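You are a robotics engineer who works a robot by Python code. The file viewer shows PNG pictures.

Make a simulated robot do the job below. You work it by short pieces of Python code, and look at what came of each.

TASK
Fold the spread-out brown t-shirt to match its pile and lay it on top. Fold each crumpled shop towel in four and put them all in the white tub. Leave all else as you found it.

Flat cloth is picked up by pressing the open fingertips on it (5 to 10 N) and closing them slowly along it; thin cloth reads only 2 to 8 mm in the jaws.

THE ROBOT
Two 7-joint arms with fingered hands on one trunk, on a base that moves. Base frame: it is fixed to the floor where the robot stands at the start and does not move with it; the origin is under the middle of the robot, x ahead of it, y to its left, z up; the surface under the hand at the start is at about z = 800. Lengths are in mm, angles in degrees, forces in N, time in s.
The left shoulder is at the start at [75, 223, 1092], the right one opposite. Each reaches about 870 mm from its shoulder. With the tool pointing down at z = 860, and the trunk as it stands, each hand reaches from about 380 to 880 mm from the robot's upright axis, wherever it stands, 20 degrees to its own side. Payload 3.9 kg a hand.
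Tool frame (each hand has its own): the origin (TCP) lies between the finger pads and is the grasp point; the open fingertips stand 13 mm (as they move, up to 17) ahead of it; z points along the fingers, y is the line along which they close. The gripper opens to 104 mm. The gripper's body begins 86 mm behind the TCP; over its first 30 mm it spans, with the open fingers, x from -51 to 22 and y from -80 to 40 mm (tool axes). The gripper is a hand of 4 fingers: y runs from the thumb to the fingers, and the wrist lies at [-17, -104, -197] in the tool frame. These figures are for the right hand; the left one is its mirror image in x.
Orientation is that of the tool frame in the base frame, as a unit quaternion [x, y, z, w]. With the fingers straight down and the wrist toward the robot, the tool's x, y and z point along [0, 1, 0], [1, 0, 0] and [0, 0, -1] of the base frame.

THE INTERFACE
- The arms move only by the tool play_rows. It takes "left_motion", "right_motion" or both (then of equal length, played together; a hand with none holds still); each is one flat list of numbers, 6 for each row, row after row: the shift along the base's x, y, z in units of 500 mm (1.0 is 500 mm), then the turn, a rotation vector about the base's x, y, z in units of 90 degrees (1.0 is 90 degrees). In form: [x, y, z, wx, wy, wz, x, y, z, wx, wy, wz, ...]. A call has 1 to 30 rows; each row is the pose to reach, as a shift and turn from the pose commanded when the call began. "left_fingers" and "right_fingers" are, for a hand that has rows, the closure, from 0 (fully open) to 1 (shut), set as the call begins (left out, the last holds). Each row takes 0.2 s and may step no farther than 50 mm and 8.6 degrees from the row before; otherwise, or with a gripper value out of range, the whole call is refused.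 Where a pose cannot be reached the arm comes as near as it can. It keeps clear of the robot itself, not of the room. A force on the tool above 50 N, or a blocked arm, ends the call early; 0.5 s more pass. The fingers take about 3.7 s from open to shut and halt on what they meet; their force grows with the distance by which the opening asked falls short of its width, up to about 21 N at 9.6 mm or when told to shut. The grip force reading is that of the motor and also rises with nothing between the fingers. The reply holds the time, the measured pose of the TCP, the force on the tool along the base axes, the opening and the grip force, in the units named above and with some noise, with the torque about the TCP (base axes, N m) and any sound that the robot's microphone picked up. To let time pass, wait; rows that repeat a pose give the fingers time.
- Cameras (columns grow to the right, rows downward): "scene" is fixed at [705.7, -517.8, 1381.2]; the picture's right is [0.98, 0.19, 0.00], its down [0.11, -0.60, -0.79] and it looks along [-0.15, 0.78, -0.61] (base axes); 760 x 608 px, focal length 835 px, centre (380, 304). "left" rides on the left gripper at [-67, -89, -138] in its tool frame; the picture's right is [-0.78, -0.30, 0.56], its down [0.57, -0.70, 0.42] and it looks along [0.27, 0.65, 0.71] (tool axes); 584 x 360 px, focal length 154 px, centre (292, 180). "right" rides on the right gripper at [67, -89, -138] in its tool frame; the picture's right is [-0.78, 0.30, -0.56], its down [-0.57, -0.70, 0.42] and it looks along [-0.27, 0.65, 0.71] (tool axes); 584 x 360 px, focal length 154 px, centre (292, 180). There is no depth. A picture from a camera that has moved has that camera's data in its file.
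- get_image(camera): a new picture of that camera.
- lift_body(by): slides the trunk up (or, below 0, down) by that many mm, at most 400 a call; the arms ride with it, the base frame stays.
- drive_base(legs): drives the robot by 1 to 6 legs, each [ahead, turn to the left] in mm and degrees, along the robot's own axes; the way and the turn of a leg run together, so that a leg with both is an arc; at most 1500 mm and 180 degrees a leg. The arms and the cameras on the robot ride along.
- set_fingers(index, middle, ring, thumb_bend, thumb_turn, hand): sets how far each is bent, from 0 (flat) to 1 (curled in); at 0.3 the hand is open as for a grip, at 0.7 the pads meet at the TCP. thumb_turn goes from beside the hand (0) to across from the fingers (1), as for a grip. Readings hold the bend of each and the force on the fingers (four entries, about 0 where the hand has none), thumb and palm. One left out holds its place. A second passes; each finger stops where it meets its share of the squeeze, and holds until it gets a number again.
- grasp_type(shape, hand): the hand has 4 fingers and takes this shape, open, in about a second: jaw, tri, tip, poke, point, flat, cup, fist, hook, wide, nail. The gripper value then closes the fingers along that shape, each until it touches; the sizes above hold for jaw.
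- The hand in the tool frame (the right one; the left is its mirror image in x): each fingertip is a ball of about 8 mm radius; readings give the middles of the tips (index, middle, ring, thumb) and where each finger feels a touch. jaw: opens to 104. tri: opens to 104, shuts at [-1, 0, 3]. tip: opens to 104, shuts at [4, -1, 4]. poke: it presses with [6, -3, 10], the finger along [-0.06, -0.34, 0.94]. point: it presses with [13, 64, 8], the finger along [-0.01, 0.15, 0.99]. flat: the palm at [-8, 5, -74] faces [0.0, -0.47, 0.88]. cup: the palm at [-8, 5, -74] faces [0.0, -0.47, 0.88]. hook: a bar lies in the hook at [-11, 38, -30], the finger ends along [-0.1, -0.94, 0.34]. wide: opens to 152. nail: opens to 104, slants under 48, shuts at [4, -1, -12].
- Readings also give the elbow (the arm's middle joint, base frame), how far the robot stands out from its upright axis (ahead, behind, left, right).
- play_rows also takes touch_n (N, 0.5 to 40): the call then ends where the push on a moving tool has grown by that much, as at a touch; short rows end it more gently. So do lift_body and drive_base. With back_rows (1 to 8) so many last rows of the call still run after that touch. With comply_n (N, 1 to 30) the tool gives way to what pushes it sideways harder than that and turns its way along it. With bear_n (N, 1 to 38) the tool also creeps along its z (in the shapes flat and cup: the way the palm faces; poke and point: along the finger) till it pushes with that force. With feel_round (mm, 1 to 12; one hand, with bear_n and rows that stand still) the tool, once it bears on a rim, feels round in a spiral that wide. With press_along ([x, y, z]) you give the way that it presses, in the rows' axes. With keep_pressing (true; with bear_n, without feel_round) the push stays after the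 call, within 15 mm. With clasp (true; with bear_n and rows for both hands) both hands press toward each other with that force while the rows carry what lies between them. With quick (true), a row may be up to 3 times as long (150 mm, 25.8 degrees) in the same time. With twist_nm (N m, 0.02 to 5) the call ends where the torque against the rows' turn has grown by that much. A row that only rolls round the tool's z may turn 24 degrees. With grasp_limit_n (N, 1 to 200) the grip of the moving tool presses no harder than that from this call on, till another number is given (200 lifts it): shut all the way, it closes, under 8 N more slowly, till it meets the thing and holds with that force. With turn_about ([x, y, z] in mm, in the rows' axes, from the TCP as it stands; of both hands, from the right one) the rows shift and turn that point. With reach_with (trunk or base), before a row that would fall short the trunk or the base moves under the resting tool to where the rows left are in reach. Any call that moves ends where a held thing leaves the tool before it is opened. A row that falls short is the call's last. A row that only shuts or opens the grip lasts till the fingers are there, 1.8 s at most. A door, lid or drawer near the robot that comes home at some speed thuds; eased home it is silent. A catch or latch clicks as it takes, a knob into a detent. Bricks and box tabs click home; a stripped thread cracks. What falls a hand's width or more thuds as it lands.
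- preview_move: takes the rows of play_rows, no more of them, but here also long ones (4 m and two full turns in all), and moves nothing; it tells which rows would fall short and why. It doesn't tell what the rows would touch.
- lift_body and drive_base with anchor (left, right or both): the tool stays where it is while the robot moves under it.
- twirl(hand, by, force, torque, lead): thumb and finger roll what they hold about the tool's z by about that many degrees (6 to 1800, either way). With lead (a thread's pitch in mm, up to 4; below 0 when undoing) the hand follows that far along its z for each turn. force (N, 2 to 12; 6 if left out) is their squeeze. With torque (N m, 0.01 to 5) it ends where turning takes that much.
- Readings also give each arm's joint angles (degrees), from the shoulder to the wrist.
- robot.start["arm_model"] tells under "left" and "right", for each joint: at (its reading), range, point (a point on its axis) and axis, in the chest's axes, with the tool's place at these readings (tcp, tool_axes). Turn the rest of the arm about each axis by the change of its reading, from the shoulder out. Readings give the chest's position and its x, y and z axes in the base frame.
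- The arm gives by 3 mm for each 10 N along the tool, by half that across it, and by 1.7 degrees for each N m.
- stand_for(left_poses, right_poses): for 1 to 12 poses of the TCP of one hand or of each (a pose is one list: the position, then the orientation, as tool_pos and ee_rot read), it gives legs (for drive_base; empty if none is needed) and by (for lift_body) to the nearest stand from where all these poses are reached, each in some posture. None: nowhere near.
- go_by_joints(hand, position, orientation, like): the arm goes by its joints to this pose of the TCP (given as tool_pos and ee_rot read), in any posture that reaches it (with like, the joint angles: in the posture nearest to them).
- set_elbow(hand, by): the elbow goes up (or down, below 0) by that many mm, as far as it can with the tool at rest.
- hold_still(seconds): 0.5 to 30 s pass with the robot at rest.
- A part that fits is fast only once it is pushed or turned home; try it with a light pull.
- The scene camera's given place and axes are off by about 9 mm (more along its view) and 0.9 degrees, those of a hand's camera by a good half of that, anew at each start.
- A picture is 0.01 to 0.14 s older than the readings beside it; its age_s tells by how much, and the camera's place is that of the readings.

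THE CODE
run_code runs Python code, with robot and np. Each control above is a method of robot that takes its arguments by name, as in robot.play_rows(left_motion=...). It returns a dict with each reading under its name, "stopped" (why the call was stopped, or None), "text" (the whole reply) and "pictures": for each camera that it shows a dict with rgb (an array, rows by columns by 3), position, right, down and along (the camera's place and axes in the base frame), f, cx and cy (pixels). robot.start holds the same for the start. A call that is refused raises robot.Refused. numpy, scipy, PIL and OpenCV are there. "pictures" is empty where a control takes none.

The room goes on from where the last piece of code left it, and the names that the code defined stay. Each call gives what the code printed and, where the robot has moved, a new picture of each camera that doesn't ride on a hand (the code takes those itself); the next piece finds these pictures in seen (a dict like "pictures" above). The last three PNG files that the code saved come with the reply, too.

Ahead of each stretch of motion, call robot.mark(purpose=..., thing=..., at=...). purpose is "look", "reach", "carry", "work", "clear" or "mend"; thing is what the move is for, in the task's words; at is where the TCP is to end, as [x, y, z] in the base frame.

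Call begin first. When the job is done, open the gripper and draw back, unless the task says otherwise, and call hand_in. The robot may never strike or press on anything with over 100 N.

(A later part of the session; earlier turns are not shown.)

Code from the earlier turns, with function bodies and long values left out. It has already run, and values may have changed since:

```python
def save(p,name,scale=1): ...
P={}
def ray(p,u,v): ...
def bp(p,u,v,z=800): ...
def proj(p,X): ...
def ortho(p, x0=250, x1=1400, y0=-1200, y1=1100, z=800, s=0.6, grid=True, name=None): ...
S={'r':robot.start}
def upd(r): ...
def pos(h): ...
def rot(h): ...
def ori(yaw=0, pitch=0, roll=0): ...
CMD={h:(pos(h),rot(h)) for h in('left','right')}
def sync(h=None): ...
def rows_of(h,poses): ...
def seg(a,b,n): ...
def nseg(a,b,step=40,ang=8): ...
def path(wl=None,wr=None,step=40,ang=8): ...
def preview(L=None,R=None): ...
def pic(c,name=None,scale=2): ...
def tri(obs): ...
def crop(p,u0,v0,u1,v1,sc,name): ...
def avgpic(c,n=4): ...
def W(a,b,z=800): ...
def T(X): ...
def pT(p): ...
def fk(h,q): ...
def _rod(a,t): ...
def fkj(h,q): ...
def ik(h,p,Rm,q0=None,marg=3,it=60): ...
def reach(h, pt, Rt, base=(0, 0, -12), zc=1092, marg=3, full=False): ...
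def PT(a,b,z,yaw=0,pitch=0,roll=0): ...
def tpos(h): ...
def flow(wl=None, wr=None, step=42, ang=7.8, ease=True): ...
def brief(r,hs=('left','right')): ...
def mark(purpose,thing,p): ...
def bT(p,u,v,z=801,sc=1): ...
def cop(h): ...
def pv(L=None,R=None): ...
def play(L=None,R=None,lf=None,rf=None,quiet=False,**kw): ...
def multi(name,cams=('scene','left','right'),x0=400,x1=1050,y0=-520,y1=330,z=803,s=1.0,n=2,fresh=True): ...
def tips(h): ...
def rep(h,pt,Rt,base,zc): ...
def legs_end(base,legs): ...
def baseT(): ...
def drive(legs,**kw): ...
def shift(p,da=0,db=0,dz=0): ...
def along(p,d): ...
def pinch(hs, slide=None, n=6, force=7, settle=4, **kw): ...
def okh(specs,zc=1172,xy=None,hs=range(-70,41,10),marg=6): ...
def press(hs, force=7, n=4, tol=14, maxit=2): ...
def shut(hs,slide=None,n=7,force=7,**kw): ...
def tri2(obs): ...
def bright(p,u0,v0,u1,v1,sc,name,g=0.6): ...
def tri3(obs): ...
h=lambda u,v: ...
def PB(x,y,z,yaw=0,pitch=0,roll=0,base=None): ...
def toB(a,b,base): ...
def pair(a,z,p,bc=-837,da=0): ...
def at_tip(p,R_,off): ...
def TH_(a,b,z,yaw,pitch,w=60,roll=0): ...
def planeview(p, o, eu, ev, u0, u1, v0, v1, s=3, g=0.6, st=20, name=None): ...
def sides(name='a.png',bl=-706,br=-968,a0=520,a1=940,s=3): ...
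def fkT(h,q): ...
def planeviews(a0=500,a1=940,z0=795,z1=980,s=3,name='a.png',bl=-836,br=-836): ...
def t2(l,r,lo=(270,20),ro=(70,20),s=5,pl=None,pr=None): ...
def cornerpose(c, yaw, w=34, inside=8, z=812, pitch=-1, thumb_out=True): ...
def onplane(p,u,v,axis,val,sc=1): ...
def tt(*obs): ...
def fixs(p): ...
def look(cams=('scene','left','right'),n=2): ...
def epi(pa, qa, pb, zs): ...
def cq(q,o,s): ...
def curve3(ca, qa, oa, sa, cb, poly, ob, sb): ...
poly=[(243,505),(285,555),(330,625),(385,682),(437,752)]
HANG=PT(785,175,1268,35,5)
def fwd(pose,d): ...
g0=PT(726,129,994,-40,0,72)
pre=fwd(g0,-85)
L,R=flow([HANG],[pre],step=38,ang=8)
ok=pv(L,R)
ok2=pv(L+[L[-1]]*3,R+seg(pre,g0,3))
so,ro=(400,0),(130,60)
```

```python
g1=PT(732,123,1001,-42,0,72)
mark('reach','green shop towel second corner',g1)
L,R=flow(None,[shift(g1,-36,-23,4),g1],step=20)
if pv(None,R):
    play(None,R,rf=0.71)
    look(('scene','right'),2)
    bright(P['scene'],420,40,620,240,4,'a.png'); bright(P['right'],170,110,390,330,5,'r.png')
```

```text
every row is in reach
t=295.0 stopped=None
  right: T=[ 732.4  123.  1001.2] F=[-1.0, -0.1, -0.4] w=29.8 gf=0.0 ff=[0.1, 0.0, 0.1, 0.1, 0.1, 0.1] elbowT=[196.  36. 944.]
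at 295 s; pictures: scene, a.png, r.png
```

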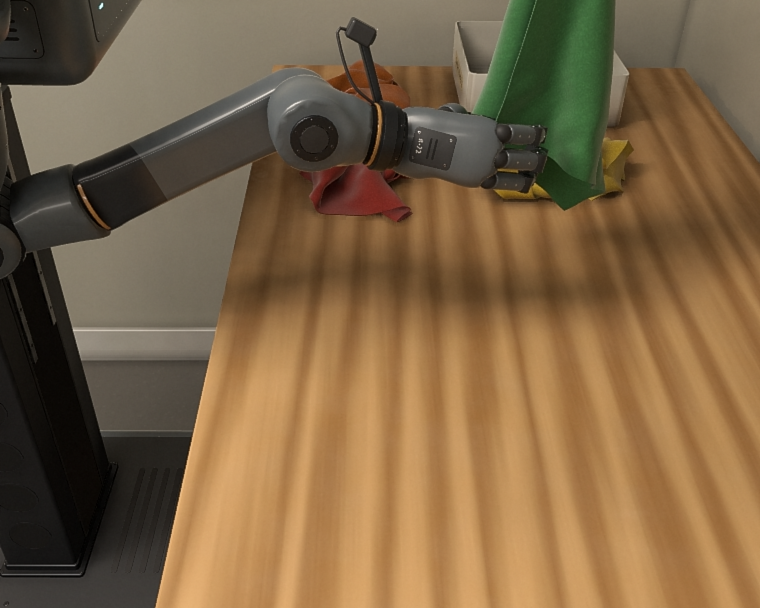

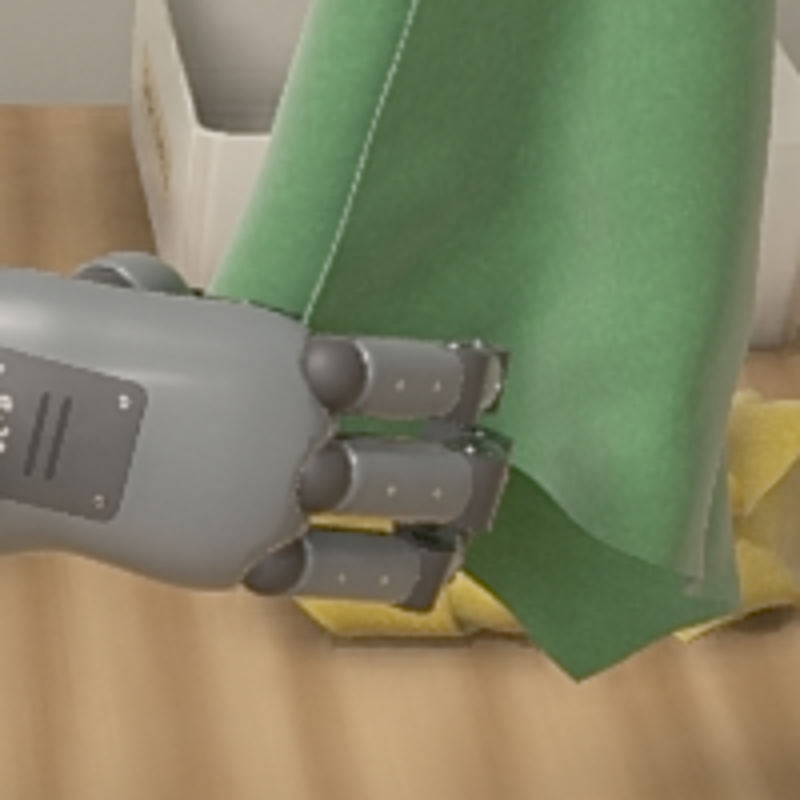

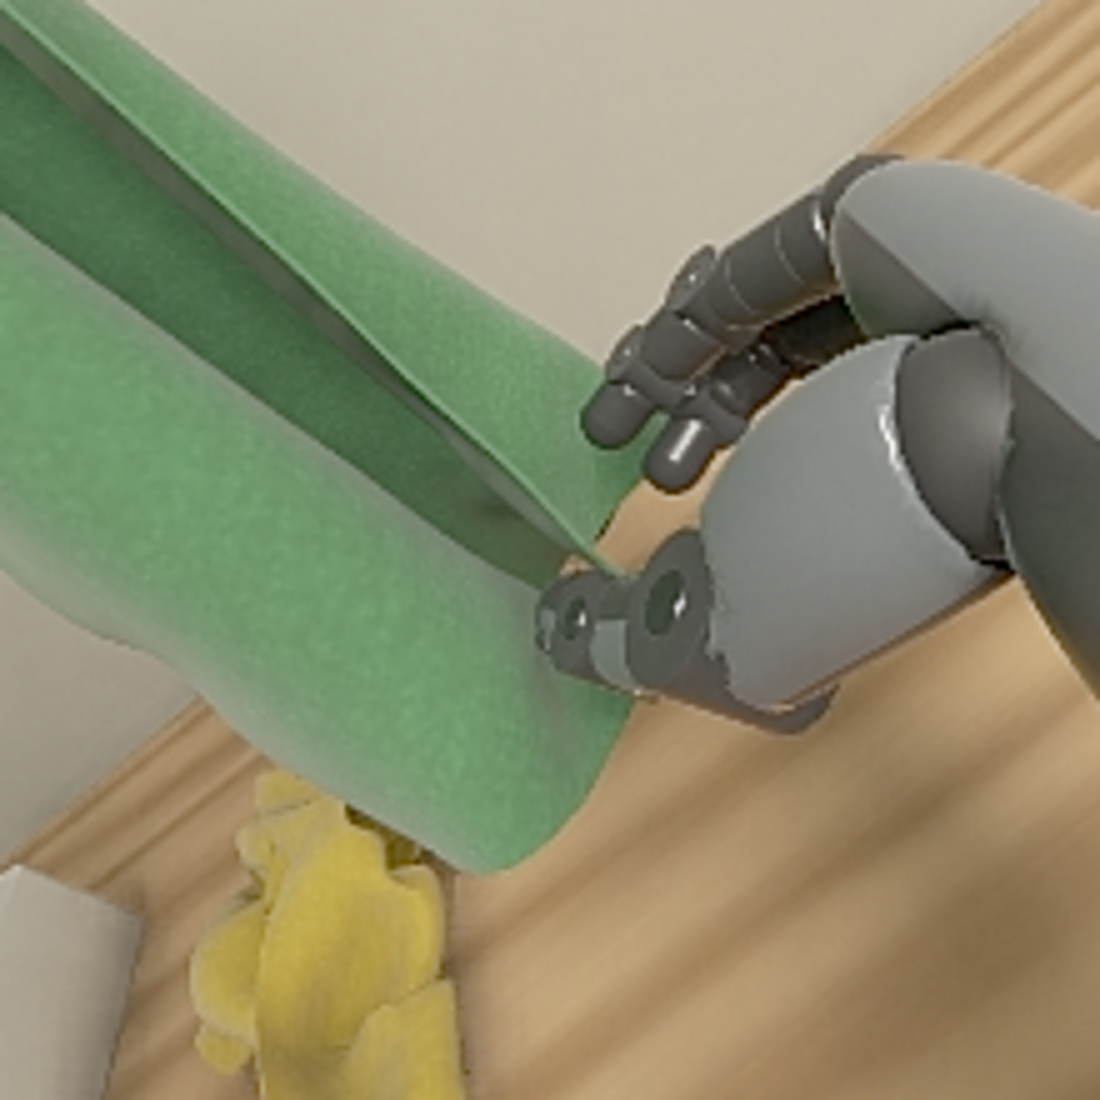

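```python
e=along(CMD['right'],-6)
play(None,seg(CMD['right'],e,5)+[e]*2,rf=1)
mark('work','green shop towel',PT(690,-75,1150,0,15))
wl=[PT(750,185,1240,20,8),PT(715,197,1190,0,12),PT(690,200,1150,-15,15)]
wr=[PT(725,60,1030,-30,5,58),PT(705,-30,1090,-12,10,32),PT(690,-75,1150,8,15,8)]
L,R=flow(wl,wr,step=30,ang=7.5)
print([int(np.linalg.norm(l[0]-r[0])) for l,r in zip(L,R)])
if pv(L,R):
    play(L,R); robot.hold_still(seconds=0.5)
    look(n=1); save(P['left'],'l.png',2); save(P['right'],'r.png',2)
```

```text
t=296.8 stopped=None
  right: T=[ 727.6  127.  1000.6] F=[-0.9, -0.1, -0.2] w=0.0 gf=20.4 ff=[0.0, 0.0, 0.0, 0.0, 0.1, 0.1] elbowT=[196.   3. 942.]
[269, 255, 246, 240, 239, 242, 247, 252, 258, 266, 272, 275]
every row is in reach
t=299.9 stopped=None
  left: T=[ 689.3  199.5 1149.8] F=[0.2, -0.9, -0.3] w=0.0 gf=21.0 ff=[0.0, 0.1, 0.1, 0.0, 0.0, 0.1] elbowT=[ 515.  606. 1327.]
  right: T=[ 690.1  -74.6 1150.2] F=[-1.1, 0.6, -0.2] w=0.0 gf=21.1 ff=[0.0, 0.0, 0.1, 0.0, 0.0, 0.1] elbowT=[ 272. -272. 1135.]
at 301 s; pictures: scene, l.png, r.png
```

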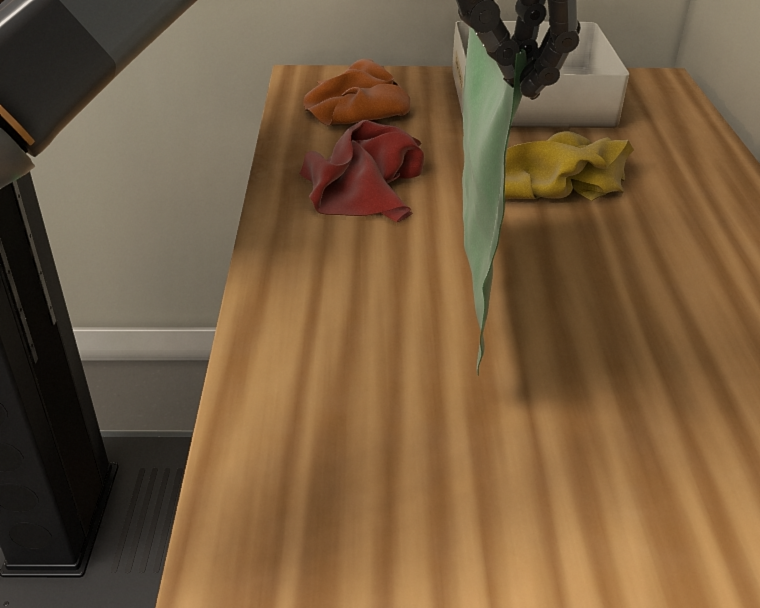

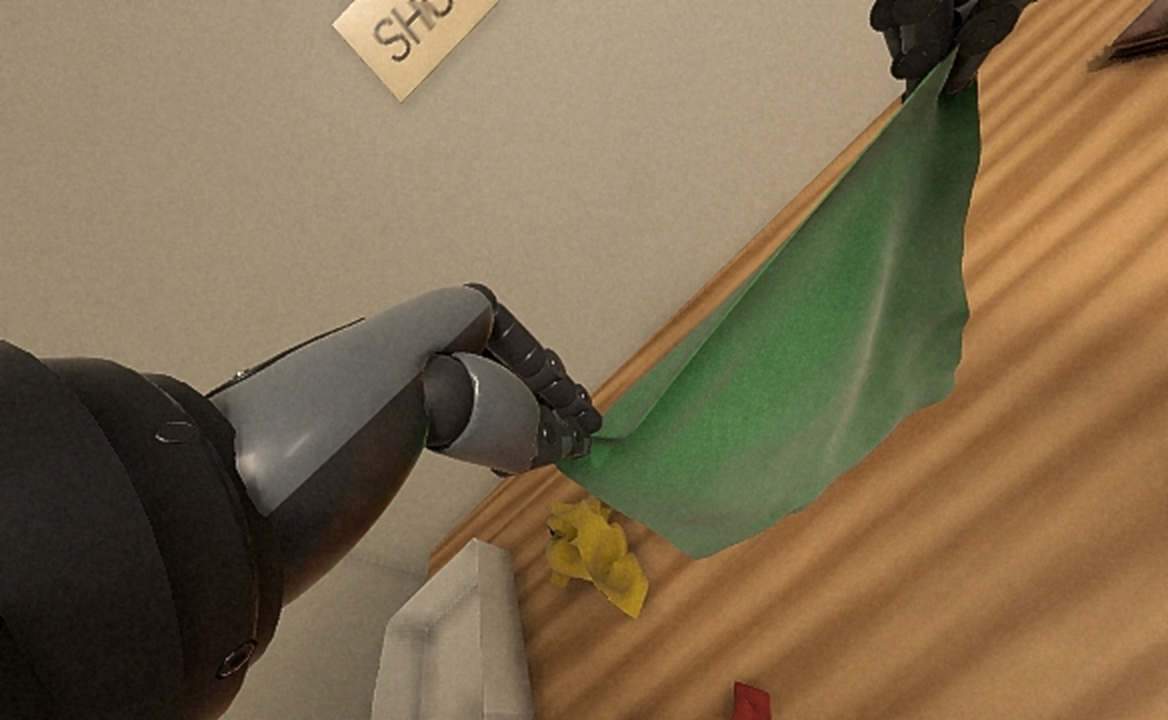

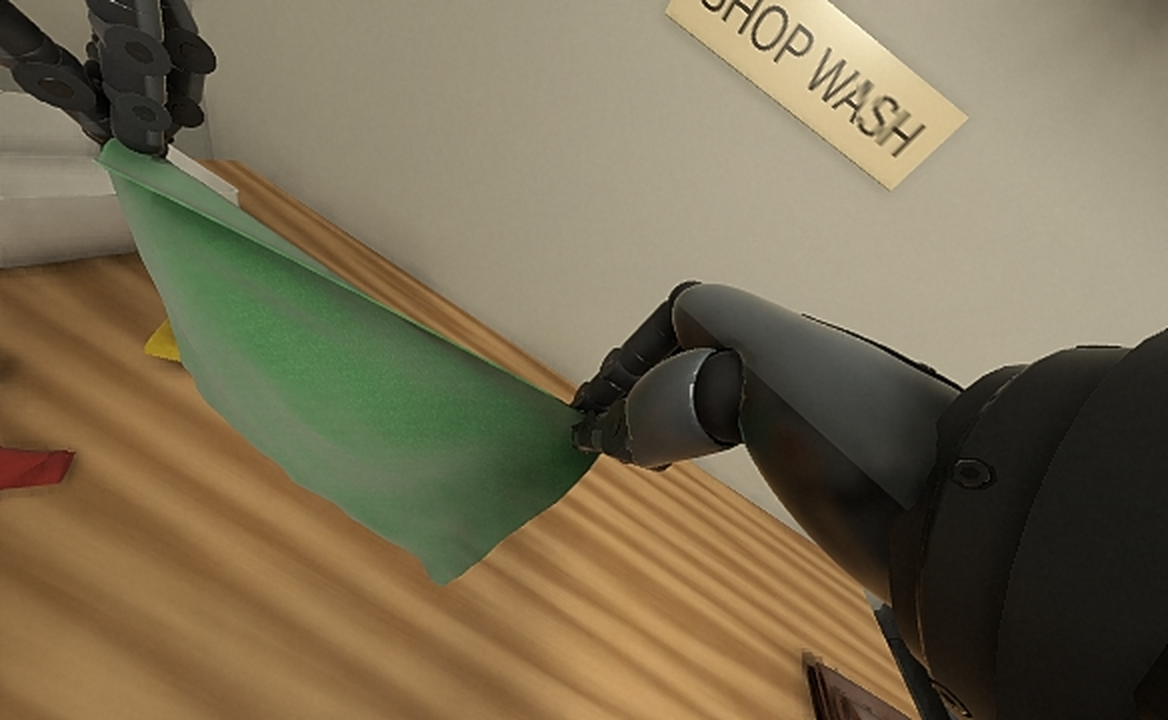

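```python
Z=(0,0)
print('BR',tt(('scene',(479,376),Z,1),('right',(443,585),Z,2),('left',(955,395),Z,2)))
print('BL',tt(('right',(205,400),Z,2),('left',(697,558),Z,2)))
print(onplane(P['left'],697,558,0,680,2),onplane(P['right'],443,585,0,684,2))
print('A tip',onplane(P['right'],97,160,1,205,2),onplane(P['left'],557,467,0,670,2))
bright(P['left'],250,190,350,260,8,'l.png'); bright(P['right'],20,30,140,120,8,'r.png'); bright(P['scene'],450,0,590,130,6,'a.png')
```

```text
BR (array([682., -72., 840.]), [[-1.3, 2.1], [-1.2, -1.6], [1.1, -1.3]])
BL (array([716., 248., 855.]), [[3.2, -2.8], [2.6, 2.8]])
[680. 228. 959.] [684. -77. 826.]
A tip [ 677.  205. 1127.] [ 670.  221. 1156.]
at 301 s; pictures: l.png, r.png, a.png
```

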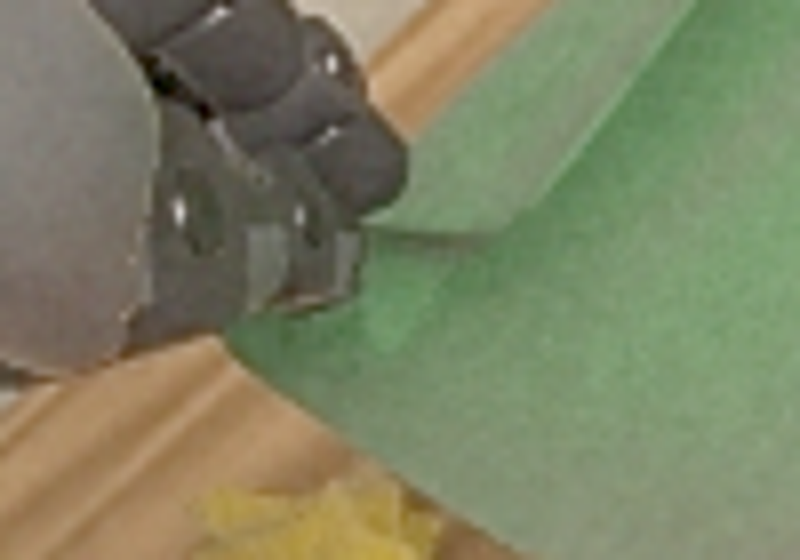

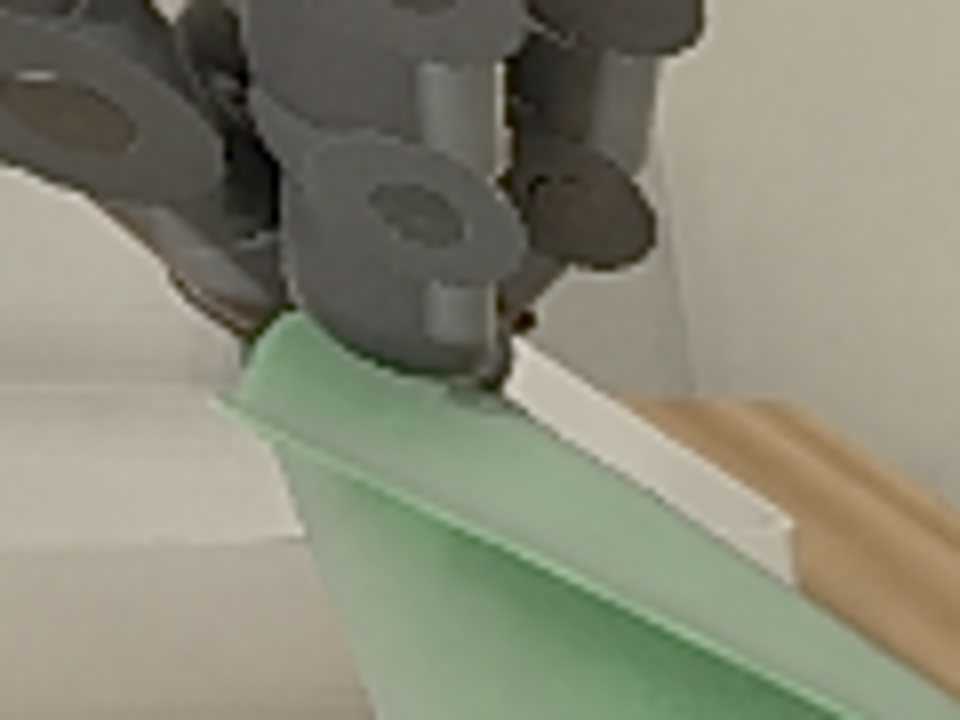

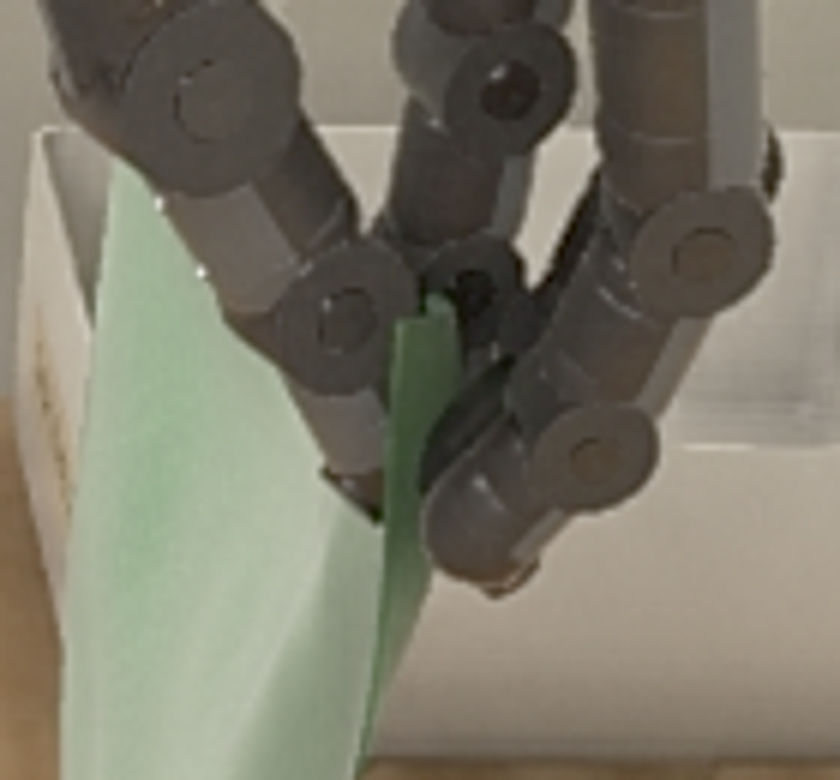

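```python
def both(pts,bl,br,dzl=0,dal=0,yl=-15,yr=8,rr=8,rl=0):
    return [PT(a+dal,bl,z+dzl,yl,p,rl) for a,z,p in pts],[PT(a,br,z,yr,p,rr) for a,z,p in pts]
mark('work','green shop towel first fold',PT(880,-75,940,0,10))
wl,wr=both([(698,1118,15),(740,1075,15),(815,1005,13),(880,940,10)],200,-76,dzl=-14)
L,R=flow(wl,wr,step=24)
if pv(L,R):
    play(L,R)
    look(n=2); save(P['left'],'l.png',2)
    multi('a.png',x0=600,x1=950,y0=-160,y1=300,z=802,s=1.2,fresh=False)
```

```text
every row is in reach
t=304.5 stopped=None
  left: T=[879.4 199.6 926. ] F=[0.1, -1.4, -0.5] w=0.0 gf=21.1 ff=[0.1, 0.1, 0.0, 0.1, 0.0, 0.0] elbowT=[ 565.  528. 1211.]
  right: T=[880.3 -74.9 939.5] F=[-1.2, 0.9, -0.1] w=0.0 gf=21.1 ff=[0.0, 0.1, 0.1, 0.0, 0.0, 0.0] elbowT=[ 408. -207. 1082.]
at 305 s; pictures: scene, l.png, a.png
```

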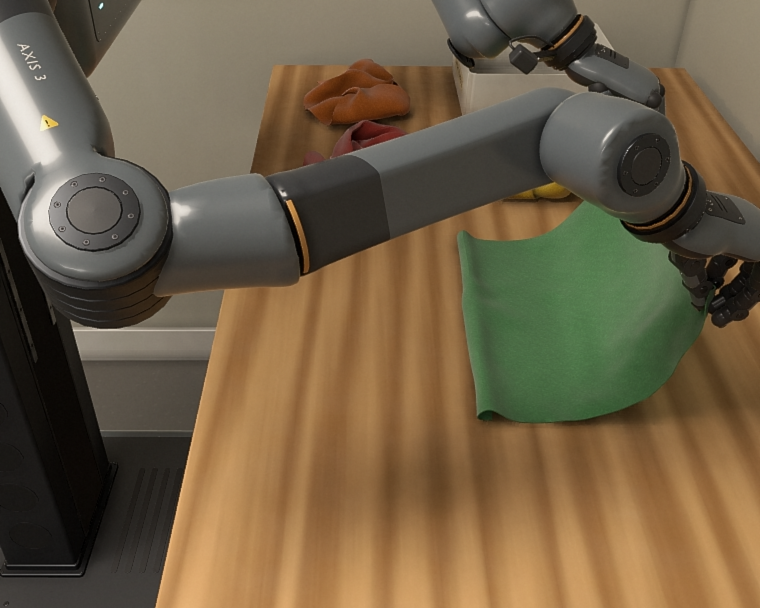

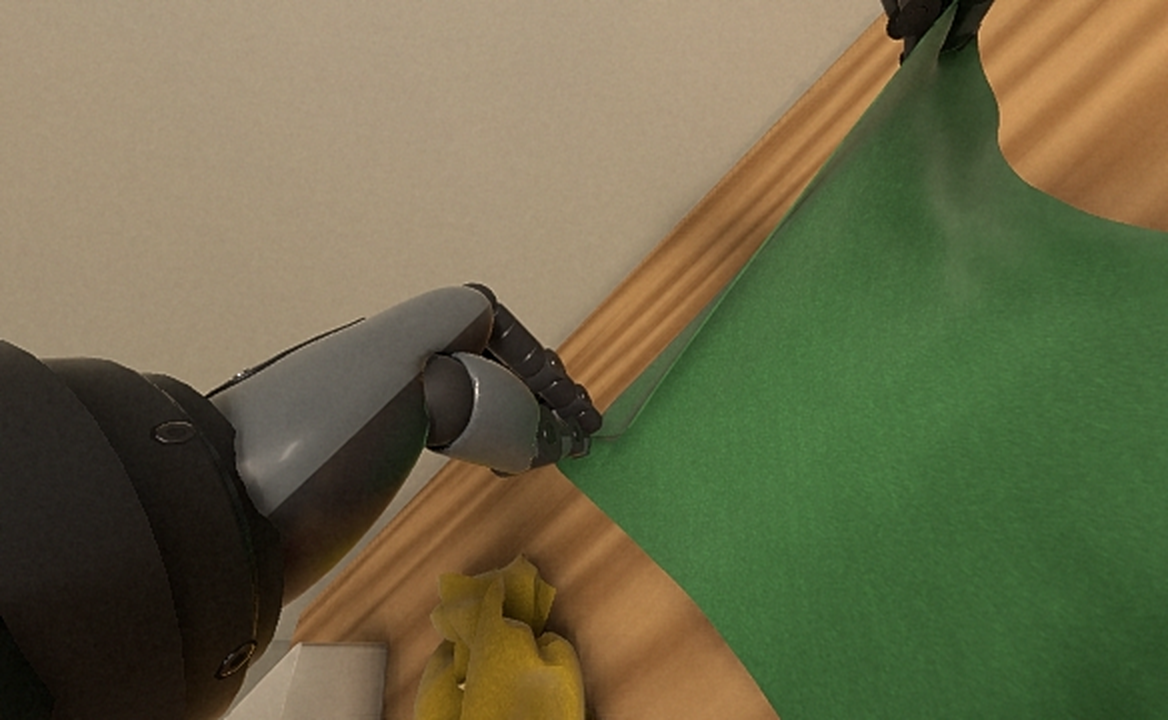

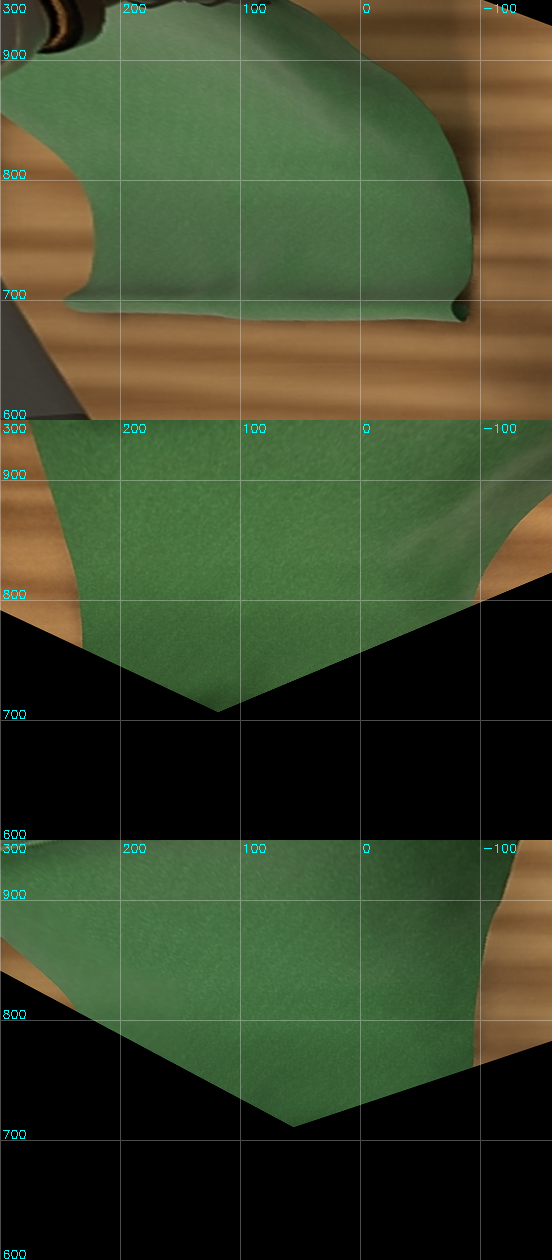

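```python
bright(P['scene'],440,340,600,440,6,'b.png')
wl,wr=both([(945,925,14)],200,-76,dzl=-14)
L,R=flow(wl,wr,step=16)
if pv(L,R):
    play(L,R)
    look(n=2); bright(P['scene'],440,200,740,440,4,'r.png')
```

```text
every row is in reach
t=306.6 stopped=None
  left: T=[944.6 200.1 911.3] F=[0.3, -1.9, -0.1] w=0.0 gf=21.0 ff=[0.1, 0.0, 0.0, 0.0, 0.0, 0.0] elbowT=[ 570.  489. 1188.]
  right: T=[945.3 -75.1 925. ] F=[-1.3, 0.9, 0.0] w=0.0 gf=21.3 ff=[0.0, 0.1, 0.1, 0.1, 0.0, 0.1] elbowT=[ 455. -169. 1082.]
at 307 s; pictures: scene, b.png, r.png
```

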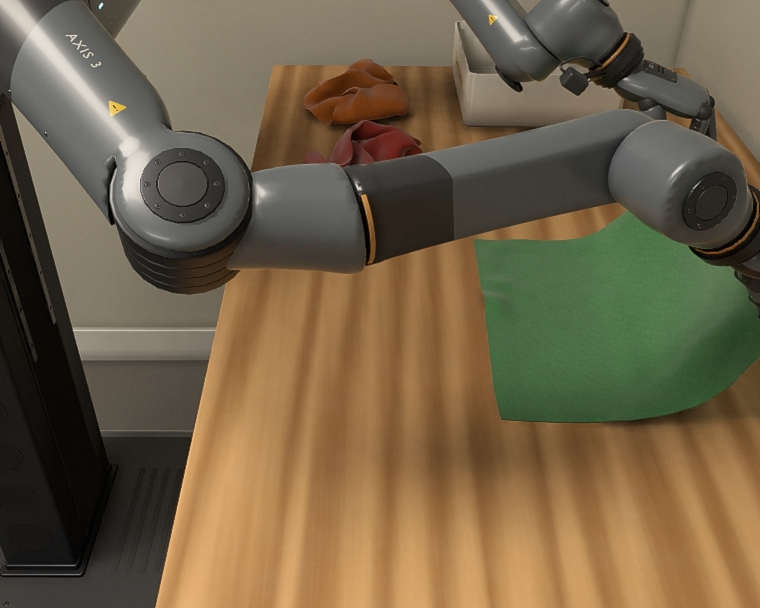

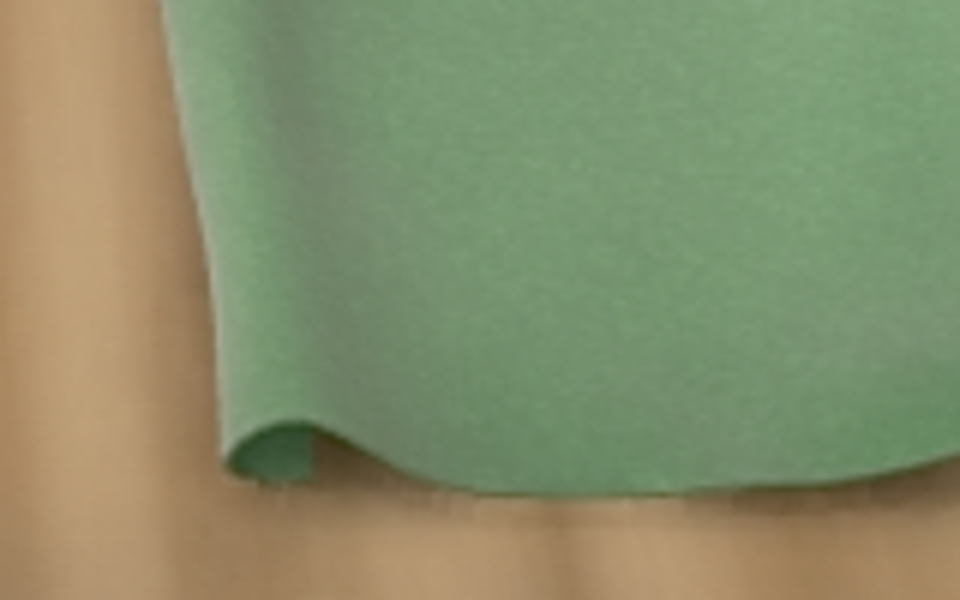

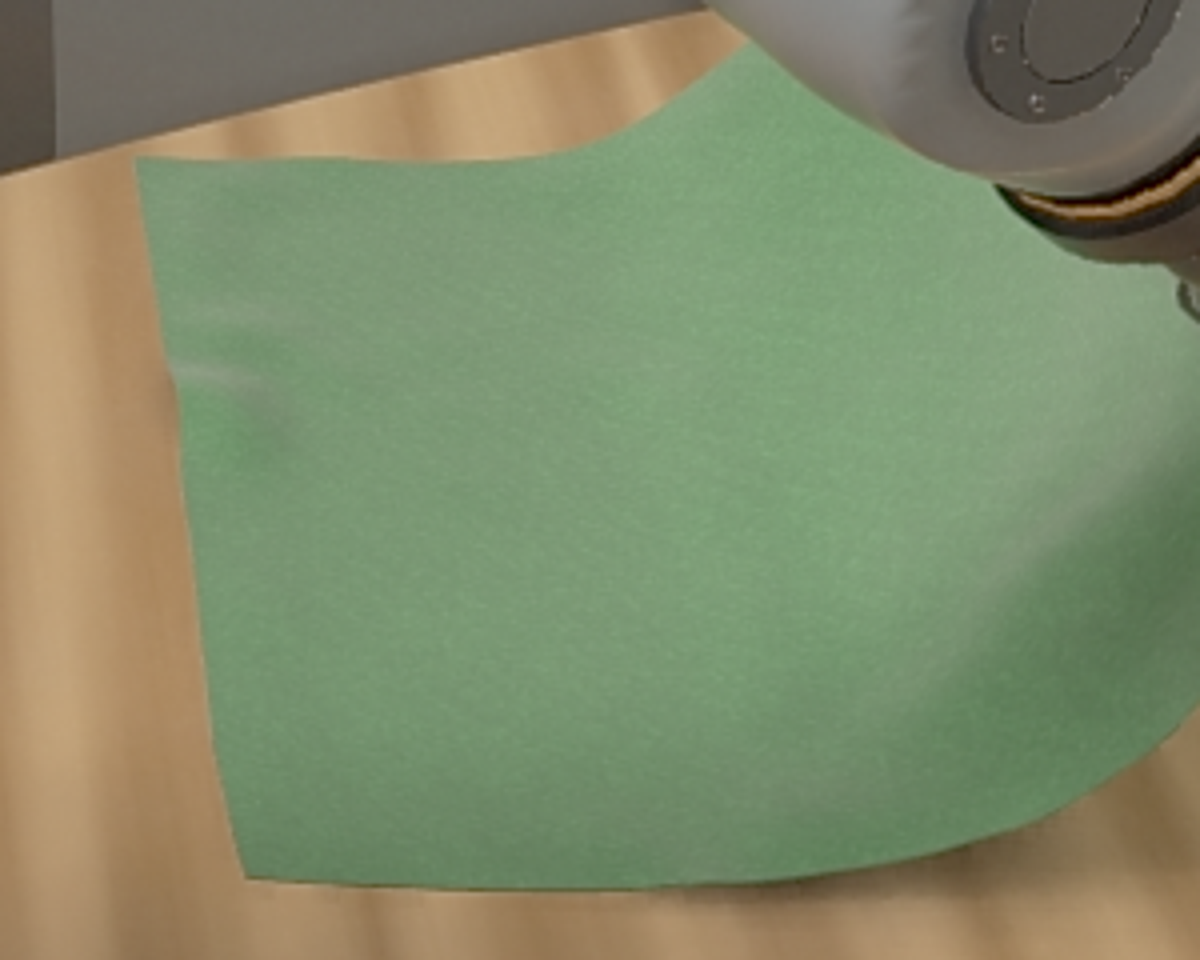

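```python
BL=bT(P['scene'],135/4+440,157/4+200,802); BR=bT(P['scene'],245/4+440,878/4+200,802); print(BL,BR)
def foldback(BL,BR,dl,dr,bl,br,stop=None):
    pts=[(160,950,12),(95,925,16),(45,880,22),(14,848,26)]
    wl=[PT(BL[0]+dl+x,bl,z-(8 if i<2 else 0),-15-5*i,p*0.6) for i,(x,z,p) in enumerate(pts)]
    wr=[PT(BR[0]+dr+x,br,z,8+4*i,p,8-2*i) for i,(x,z,p) in enumerate(pts)]
    return flow(wl,wr,step=28)
mark('work','green shop towel first fold',PT(BR[0]+20,-76,822,20,26))
L,R=foldback(BL,BR,34,20,200,-76)
if pv(L,R):
    play(L,R)
    look(n=2); bright(P['scene'],440,180,740,460,4,'a.png'); bright(P['left'],230,0,584,360,3,'l.png'); bright(P['right'],0,0,380,360,3,'r.png')
```

```text
[711.1 224.4 802. ] [704.8 -89.6 802. ]
every row is in reach
t=309.2 stopped=None
  left: T=[758.1 198.9 848.8] F=[0.6, -3.6, -0.6] w=0.0 gf=20.7 ff=[0.0, 0.1, 0.1, 0.1, 0.0, 0.1] elbowT=[ 525.  589. 1151.]
  right: T=[738.7 -74.5 848.4] F=[-1.1, 2.5, 0.2] w=0.0 gf=20.7 ff=[0.1, 0.1, 0.0, 0.1, 0.0, 0.0] elbowT=[ 241. -225. 1048.]
at 309 s; pictures: scene, a.png, l.png, r.png
```

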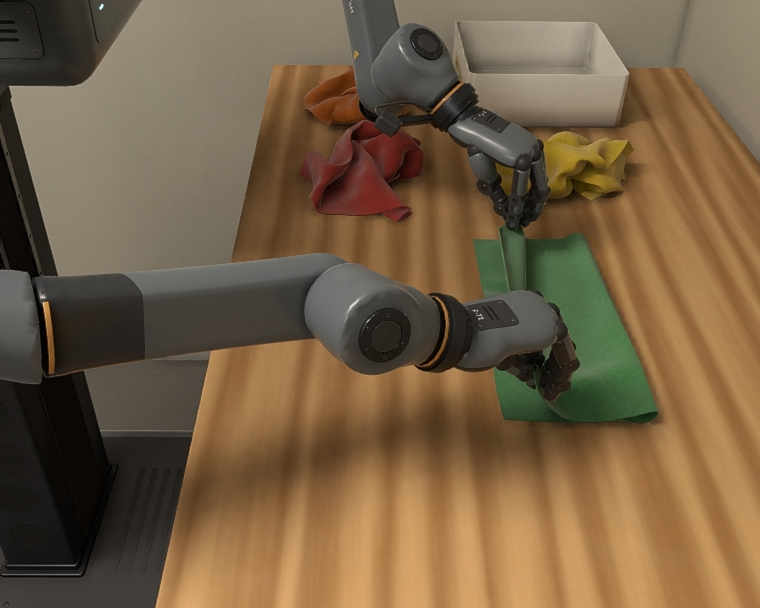

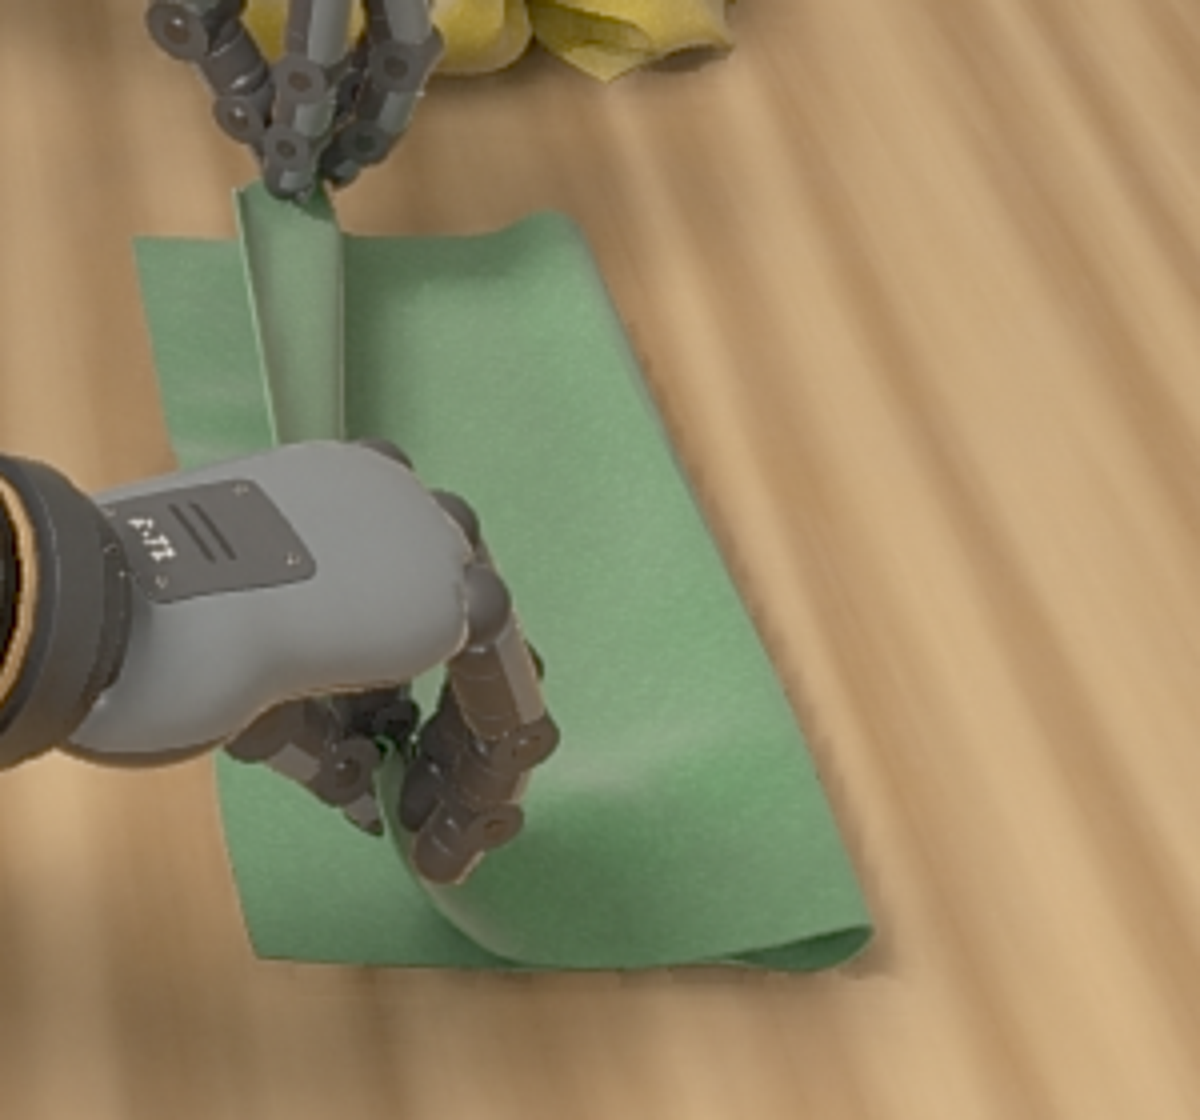

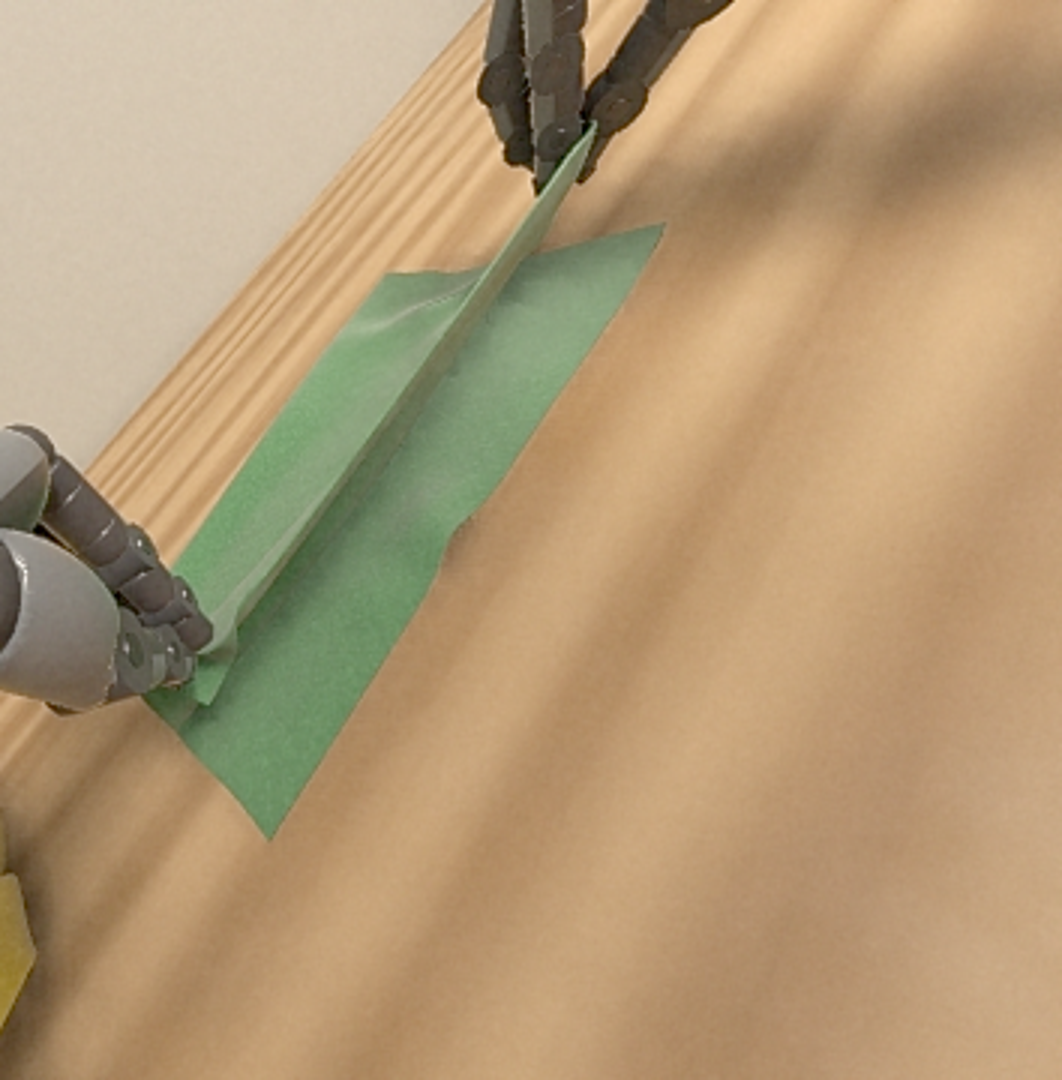

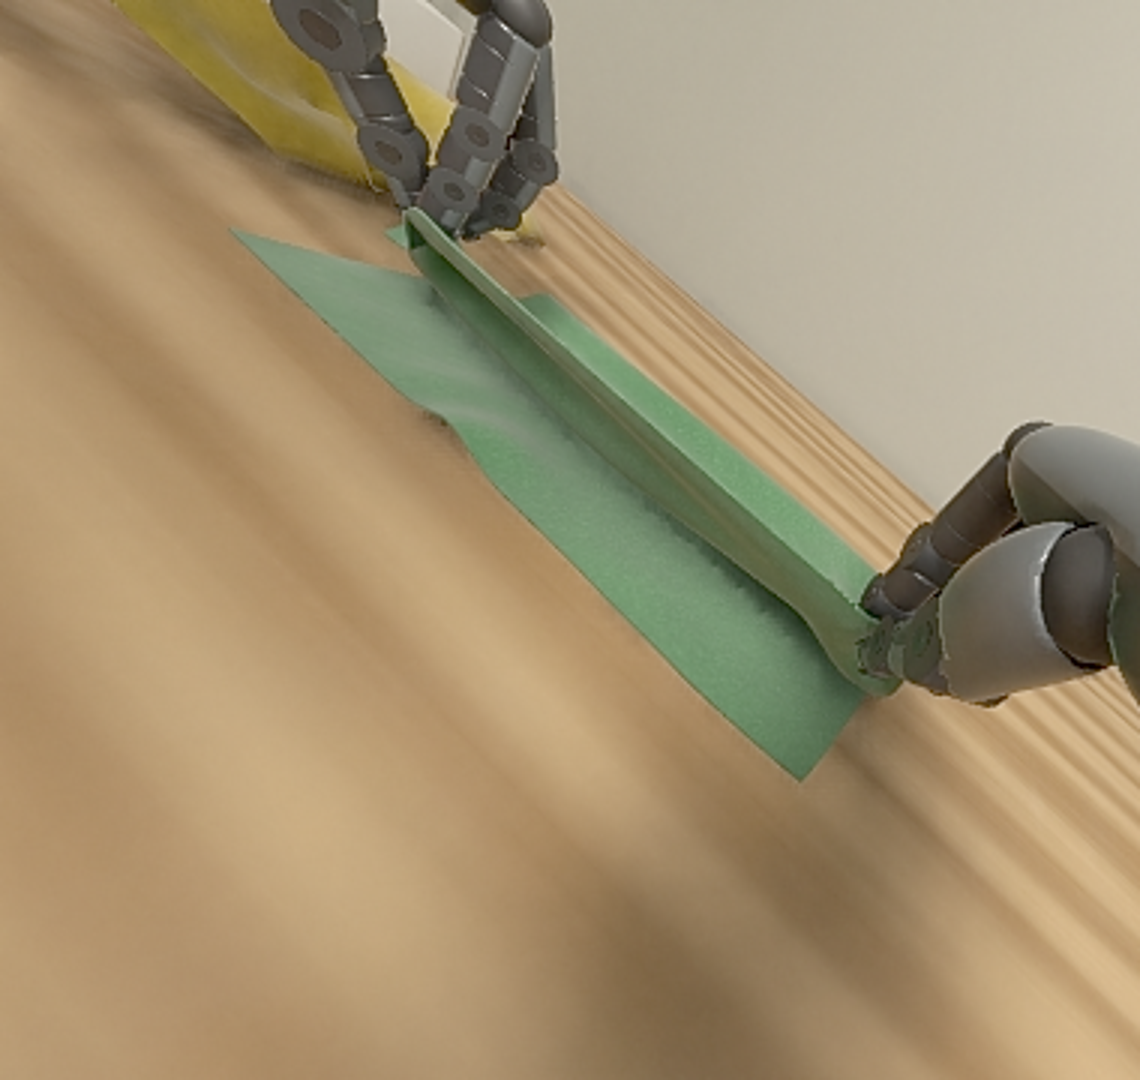

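```python
so=(440,180)
def sT(q,z,o=None,s=4,c='scene'): 
    o=o or so; return np.round(T(bp(P[c],*cq(q,o,s),z)))
print('fold R',sT((873,933),810),'fold L',sT((578,222),810),'mid',sT((735,585),810))
print('BL',sT((135,237),802),sT((272,840),802,(230,0),3,'left'),sT((230,228),802,(0,0),3,'right'))
print('BR',sT((257,958),802),sT((665,224),802,(230,0),3,'left'),sT((801,781),802,(0,0),3,'right'))
print('R side edge',[sT(q,804) for q in [(560,965),(700,955)]])
print('A tip',tt(('left',(207,706),(230,0),3),('right',(386,233),(0,0),3)))
print('top edge near A',tt(('left',(237,640),(230,0),3),('scene',(235,190),so,4)))
```

```text
fold R [854. -92. 810.] fold L [848. 219. 810.] mid [853.  39. 810.]
BL [711. 225. 802.] [713. 235. 802.] [710. 223. 802.]
BR [707. -89. 802.] [714. -80. 802.] [706. -87. 802.]
R side edge [array([779., -95., 804.]), array([813., -92., 804.])]
A tip (array([751., 215., 822.]), [[0.5, 0.5], [0.7, -0.2]])
top edge near A (array([735., 189., 844.]), [[1.6, 0.5], [0.9, -1.0]])
at 309 s; pictures: none, as the robot has not moved
```

```python
L,R=flow([PT(742,196,838,-38,-8),PT(742,194,826,-40,-16),PT(745,193,819,-40,-10)],[PT(731,-75,836,20,28),PT(728,-75,827,20,30),PT(727,-75,823,20,30)],step=10,ang=7)
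if pv(L,R):
    play(L,R)
    look(n=1); bright(P['left'],230,140,420,330,5,'l.png')
    mark('clear','green shop towel',PT(690,-88,850,20,25))
    l0,r0=CMD['left'],CMD['right']
    L=seg(l0,along(l0,-5),5)+seg(along(l0,-5),shift(along(l0,-12),0,0,30),4)
    R=[r0]*3+seg(r0,shift(r0,-36,-13,3),4)+seg(shift(r0,-36,-13,3),shift(r0,-45,-16,30),2)
    if pv(L,R):
        play(L,R,lf=0.7,rf=0.76)
        look(n=2); bright(P['scene'],440,180,740,460,4,'a.png'); bright(P['left'],230,0,584,360,3,'r.png')
```

```text
every row is in reach
t=311.2 stopped=None
  left: T=[744.4 192.5 819.3] F=[0.2, -1.4, -0.3] w=0.0 gf=21.2 ff=[0.0, 0.0, 0.0, 0.0, 0.0, 0.1] elbowT=[ 573.  505. 1235.]
  right: T=[726.9 -75.1 822.7] F=[-1.1, 0.6, 0.4] w=0.0 gf=20.8 ff=[0.0, 0.0, 0.0, 0.0, 0.0, 0.0] elbowT=[ 222. -207. 1032.]
every row is in reach
t=313.5 stopped=None
  left: T=[735.3 200.7 849.1] F=[0.1, 0.4, -0.6] w=32.5 gf=0.1 ff=[0.0, 0.0, 0.1, 0.0, 0.0, 0.0] elbowT=[ 568.  519. 1260.]
  right: T=[682.  -90.9 852.6] F=[-1.2, -0.8, 0.6] w=25.5 gf=0.0 ff=[0.1, 0.1, 0.1, 0.0, 0.1, 0.0] elbowT=[ 178. -224. 1065.]
at 313 s; pictures: scene, l.png, a.png, r.png
```

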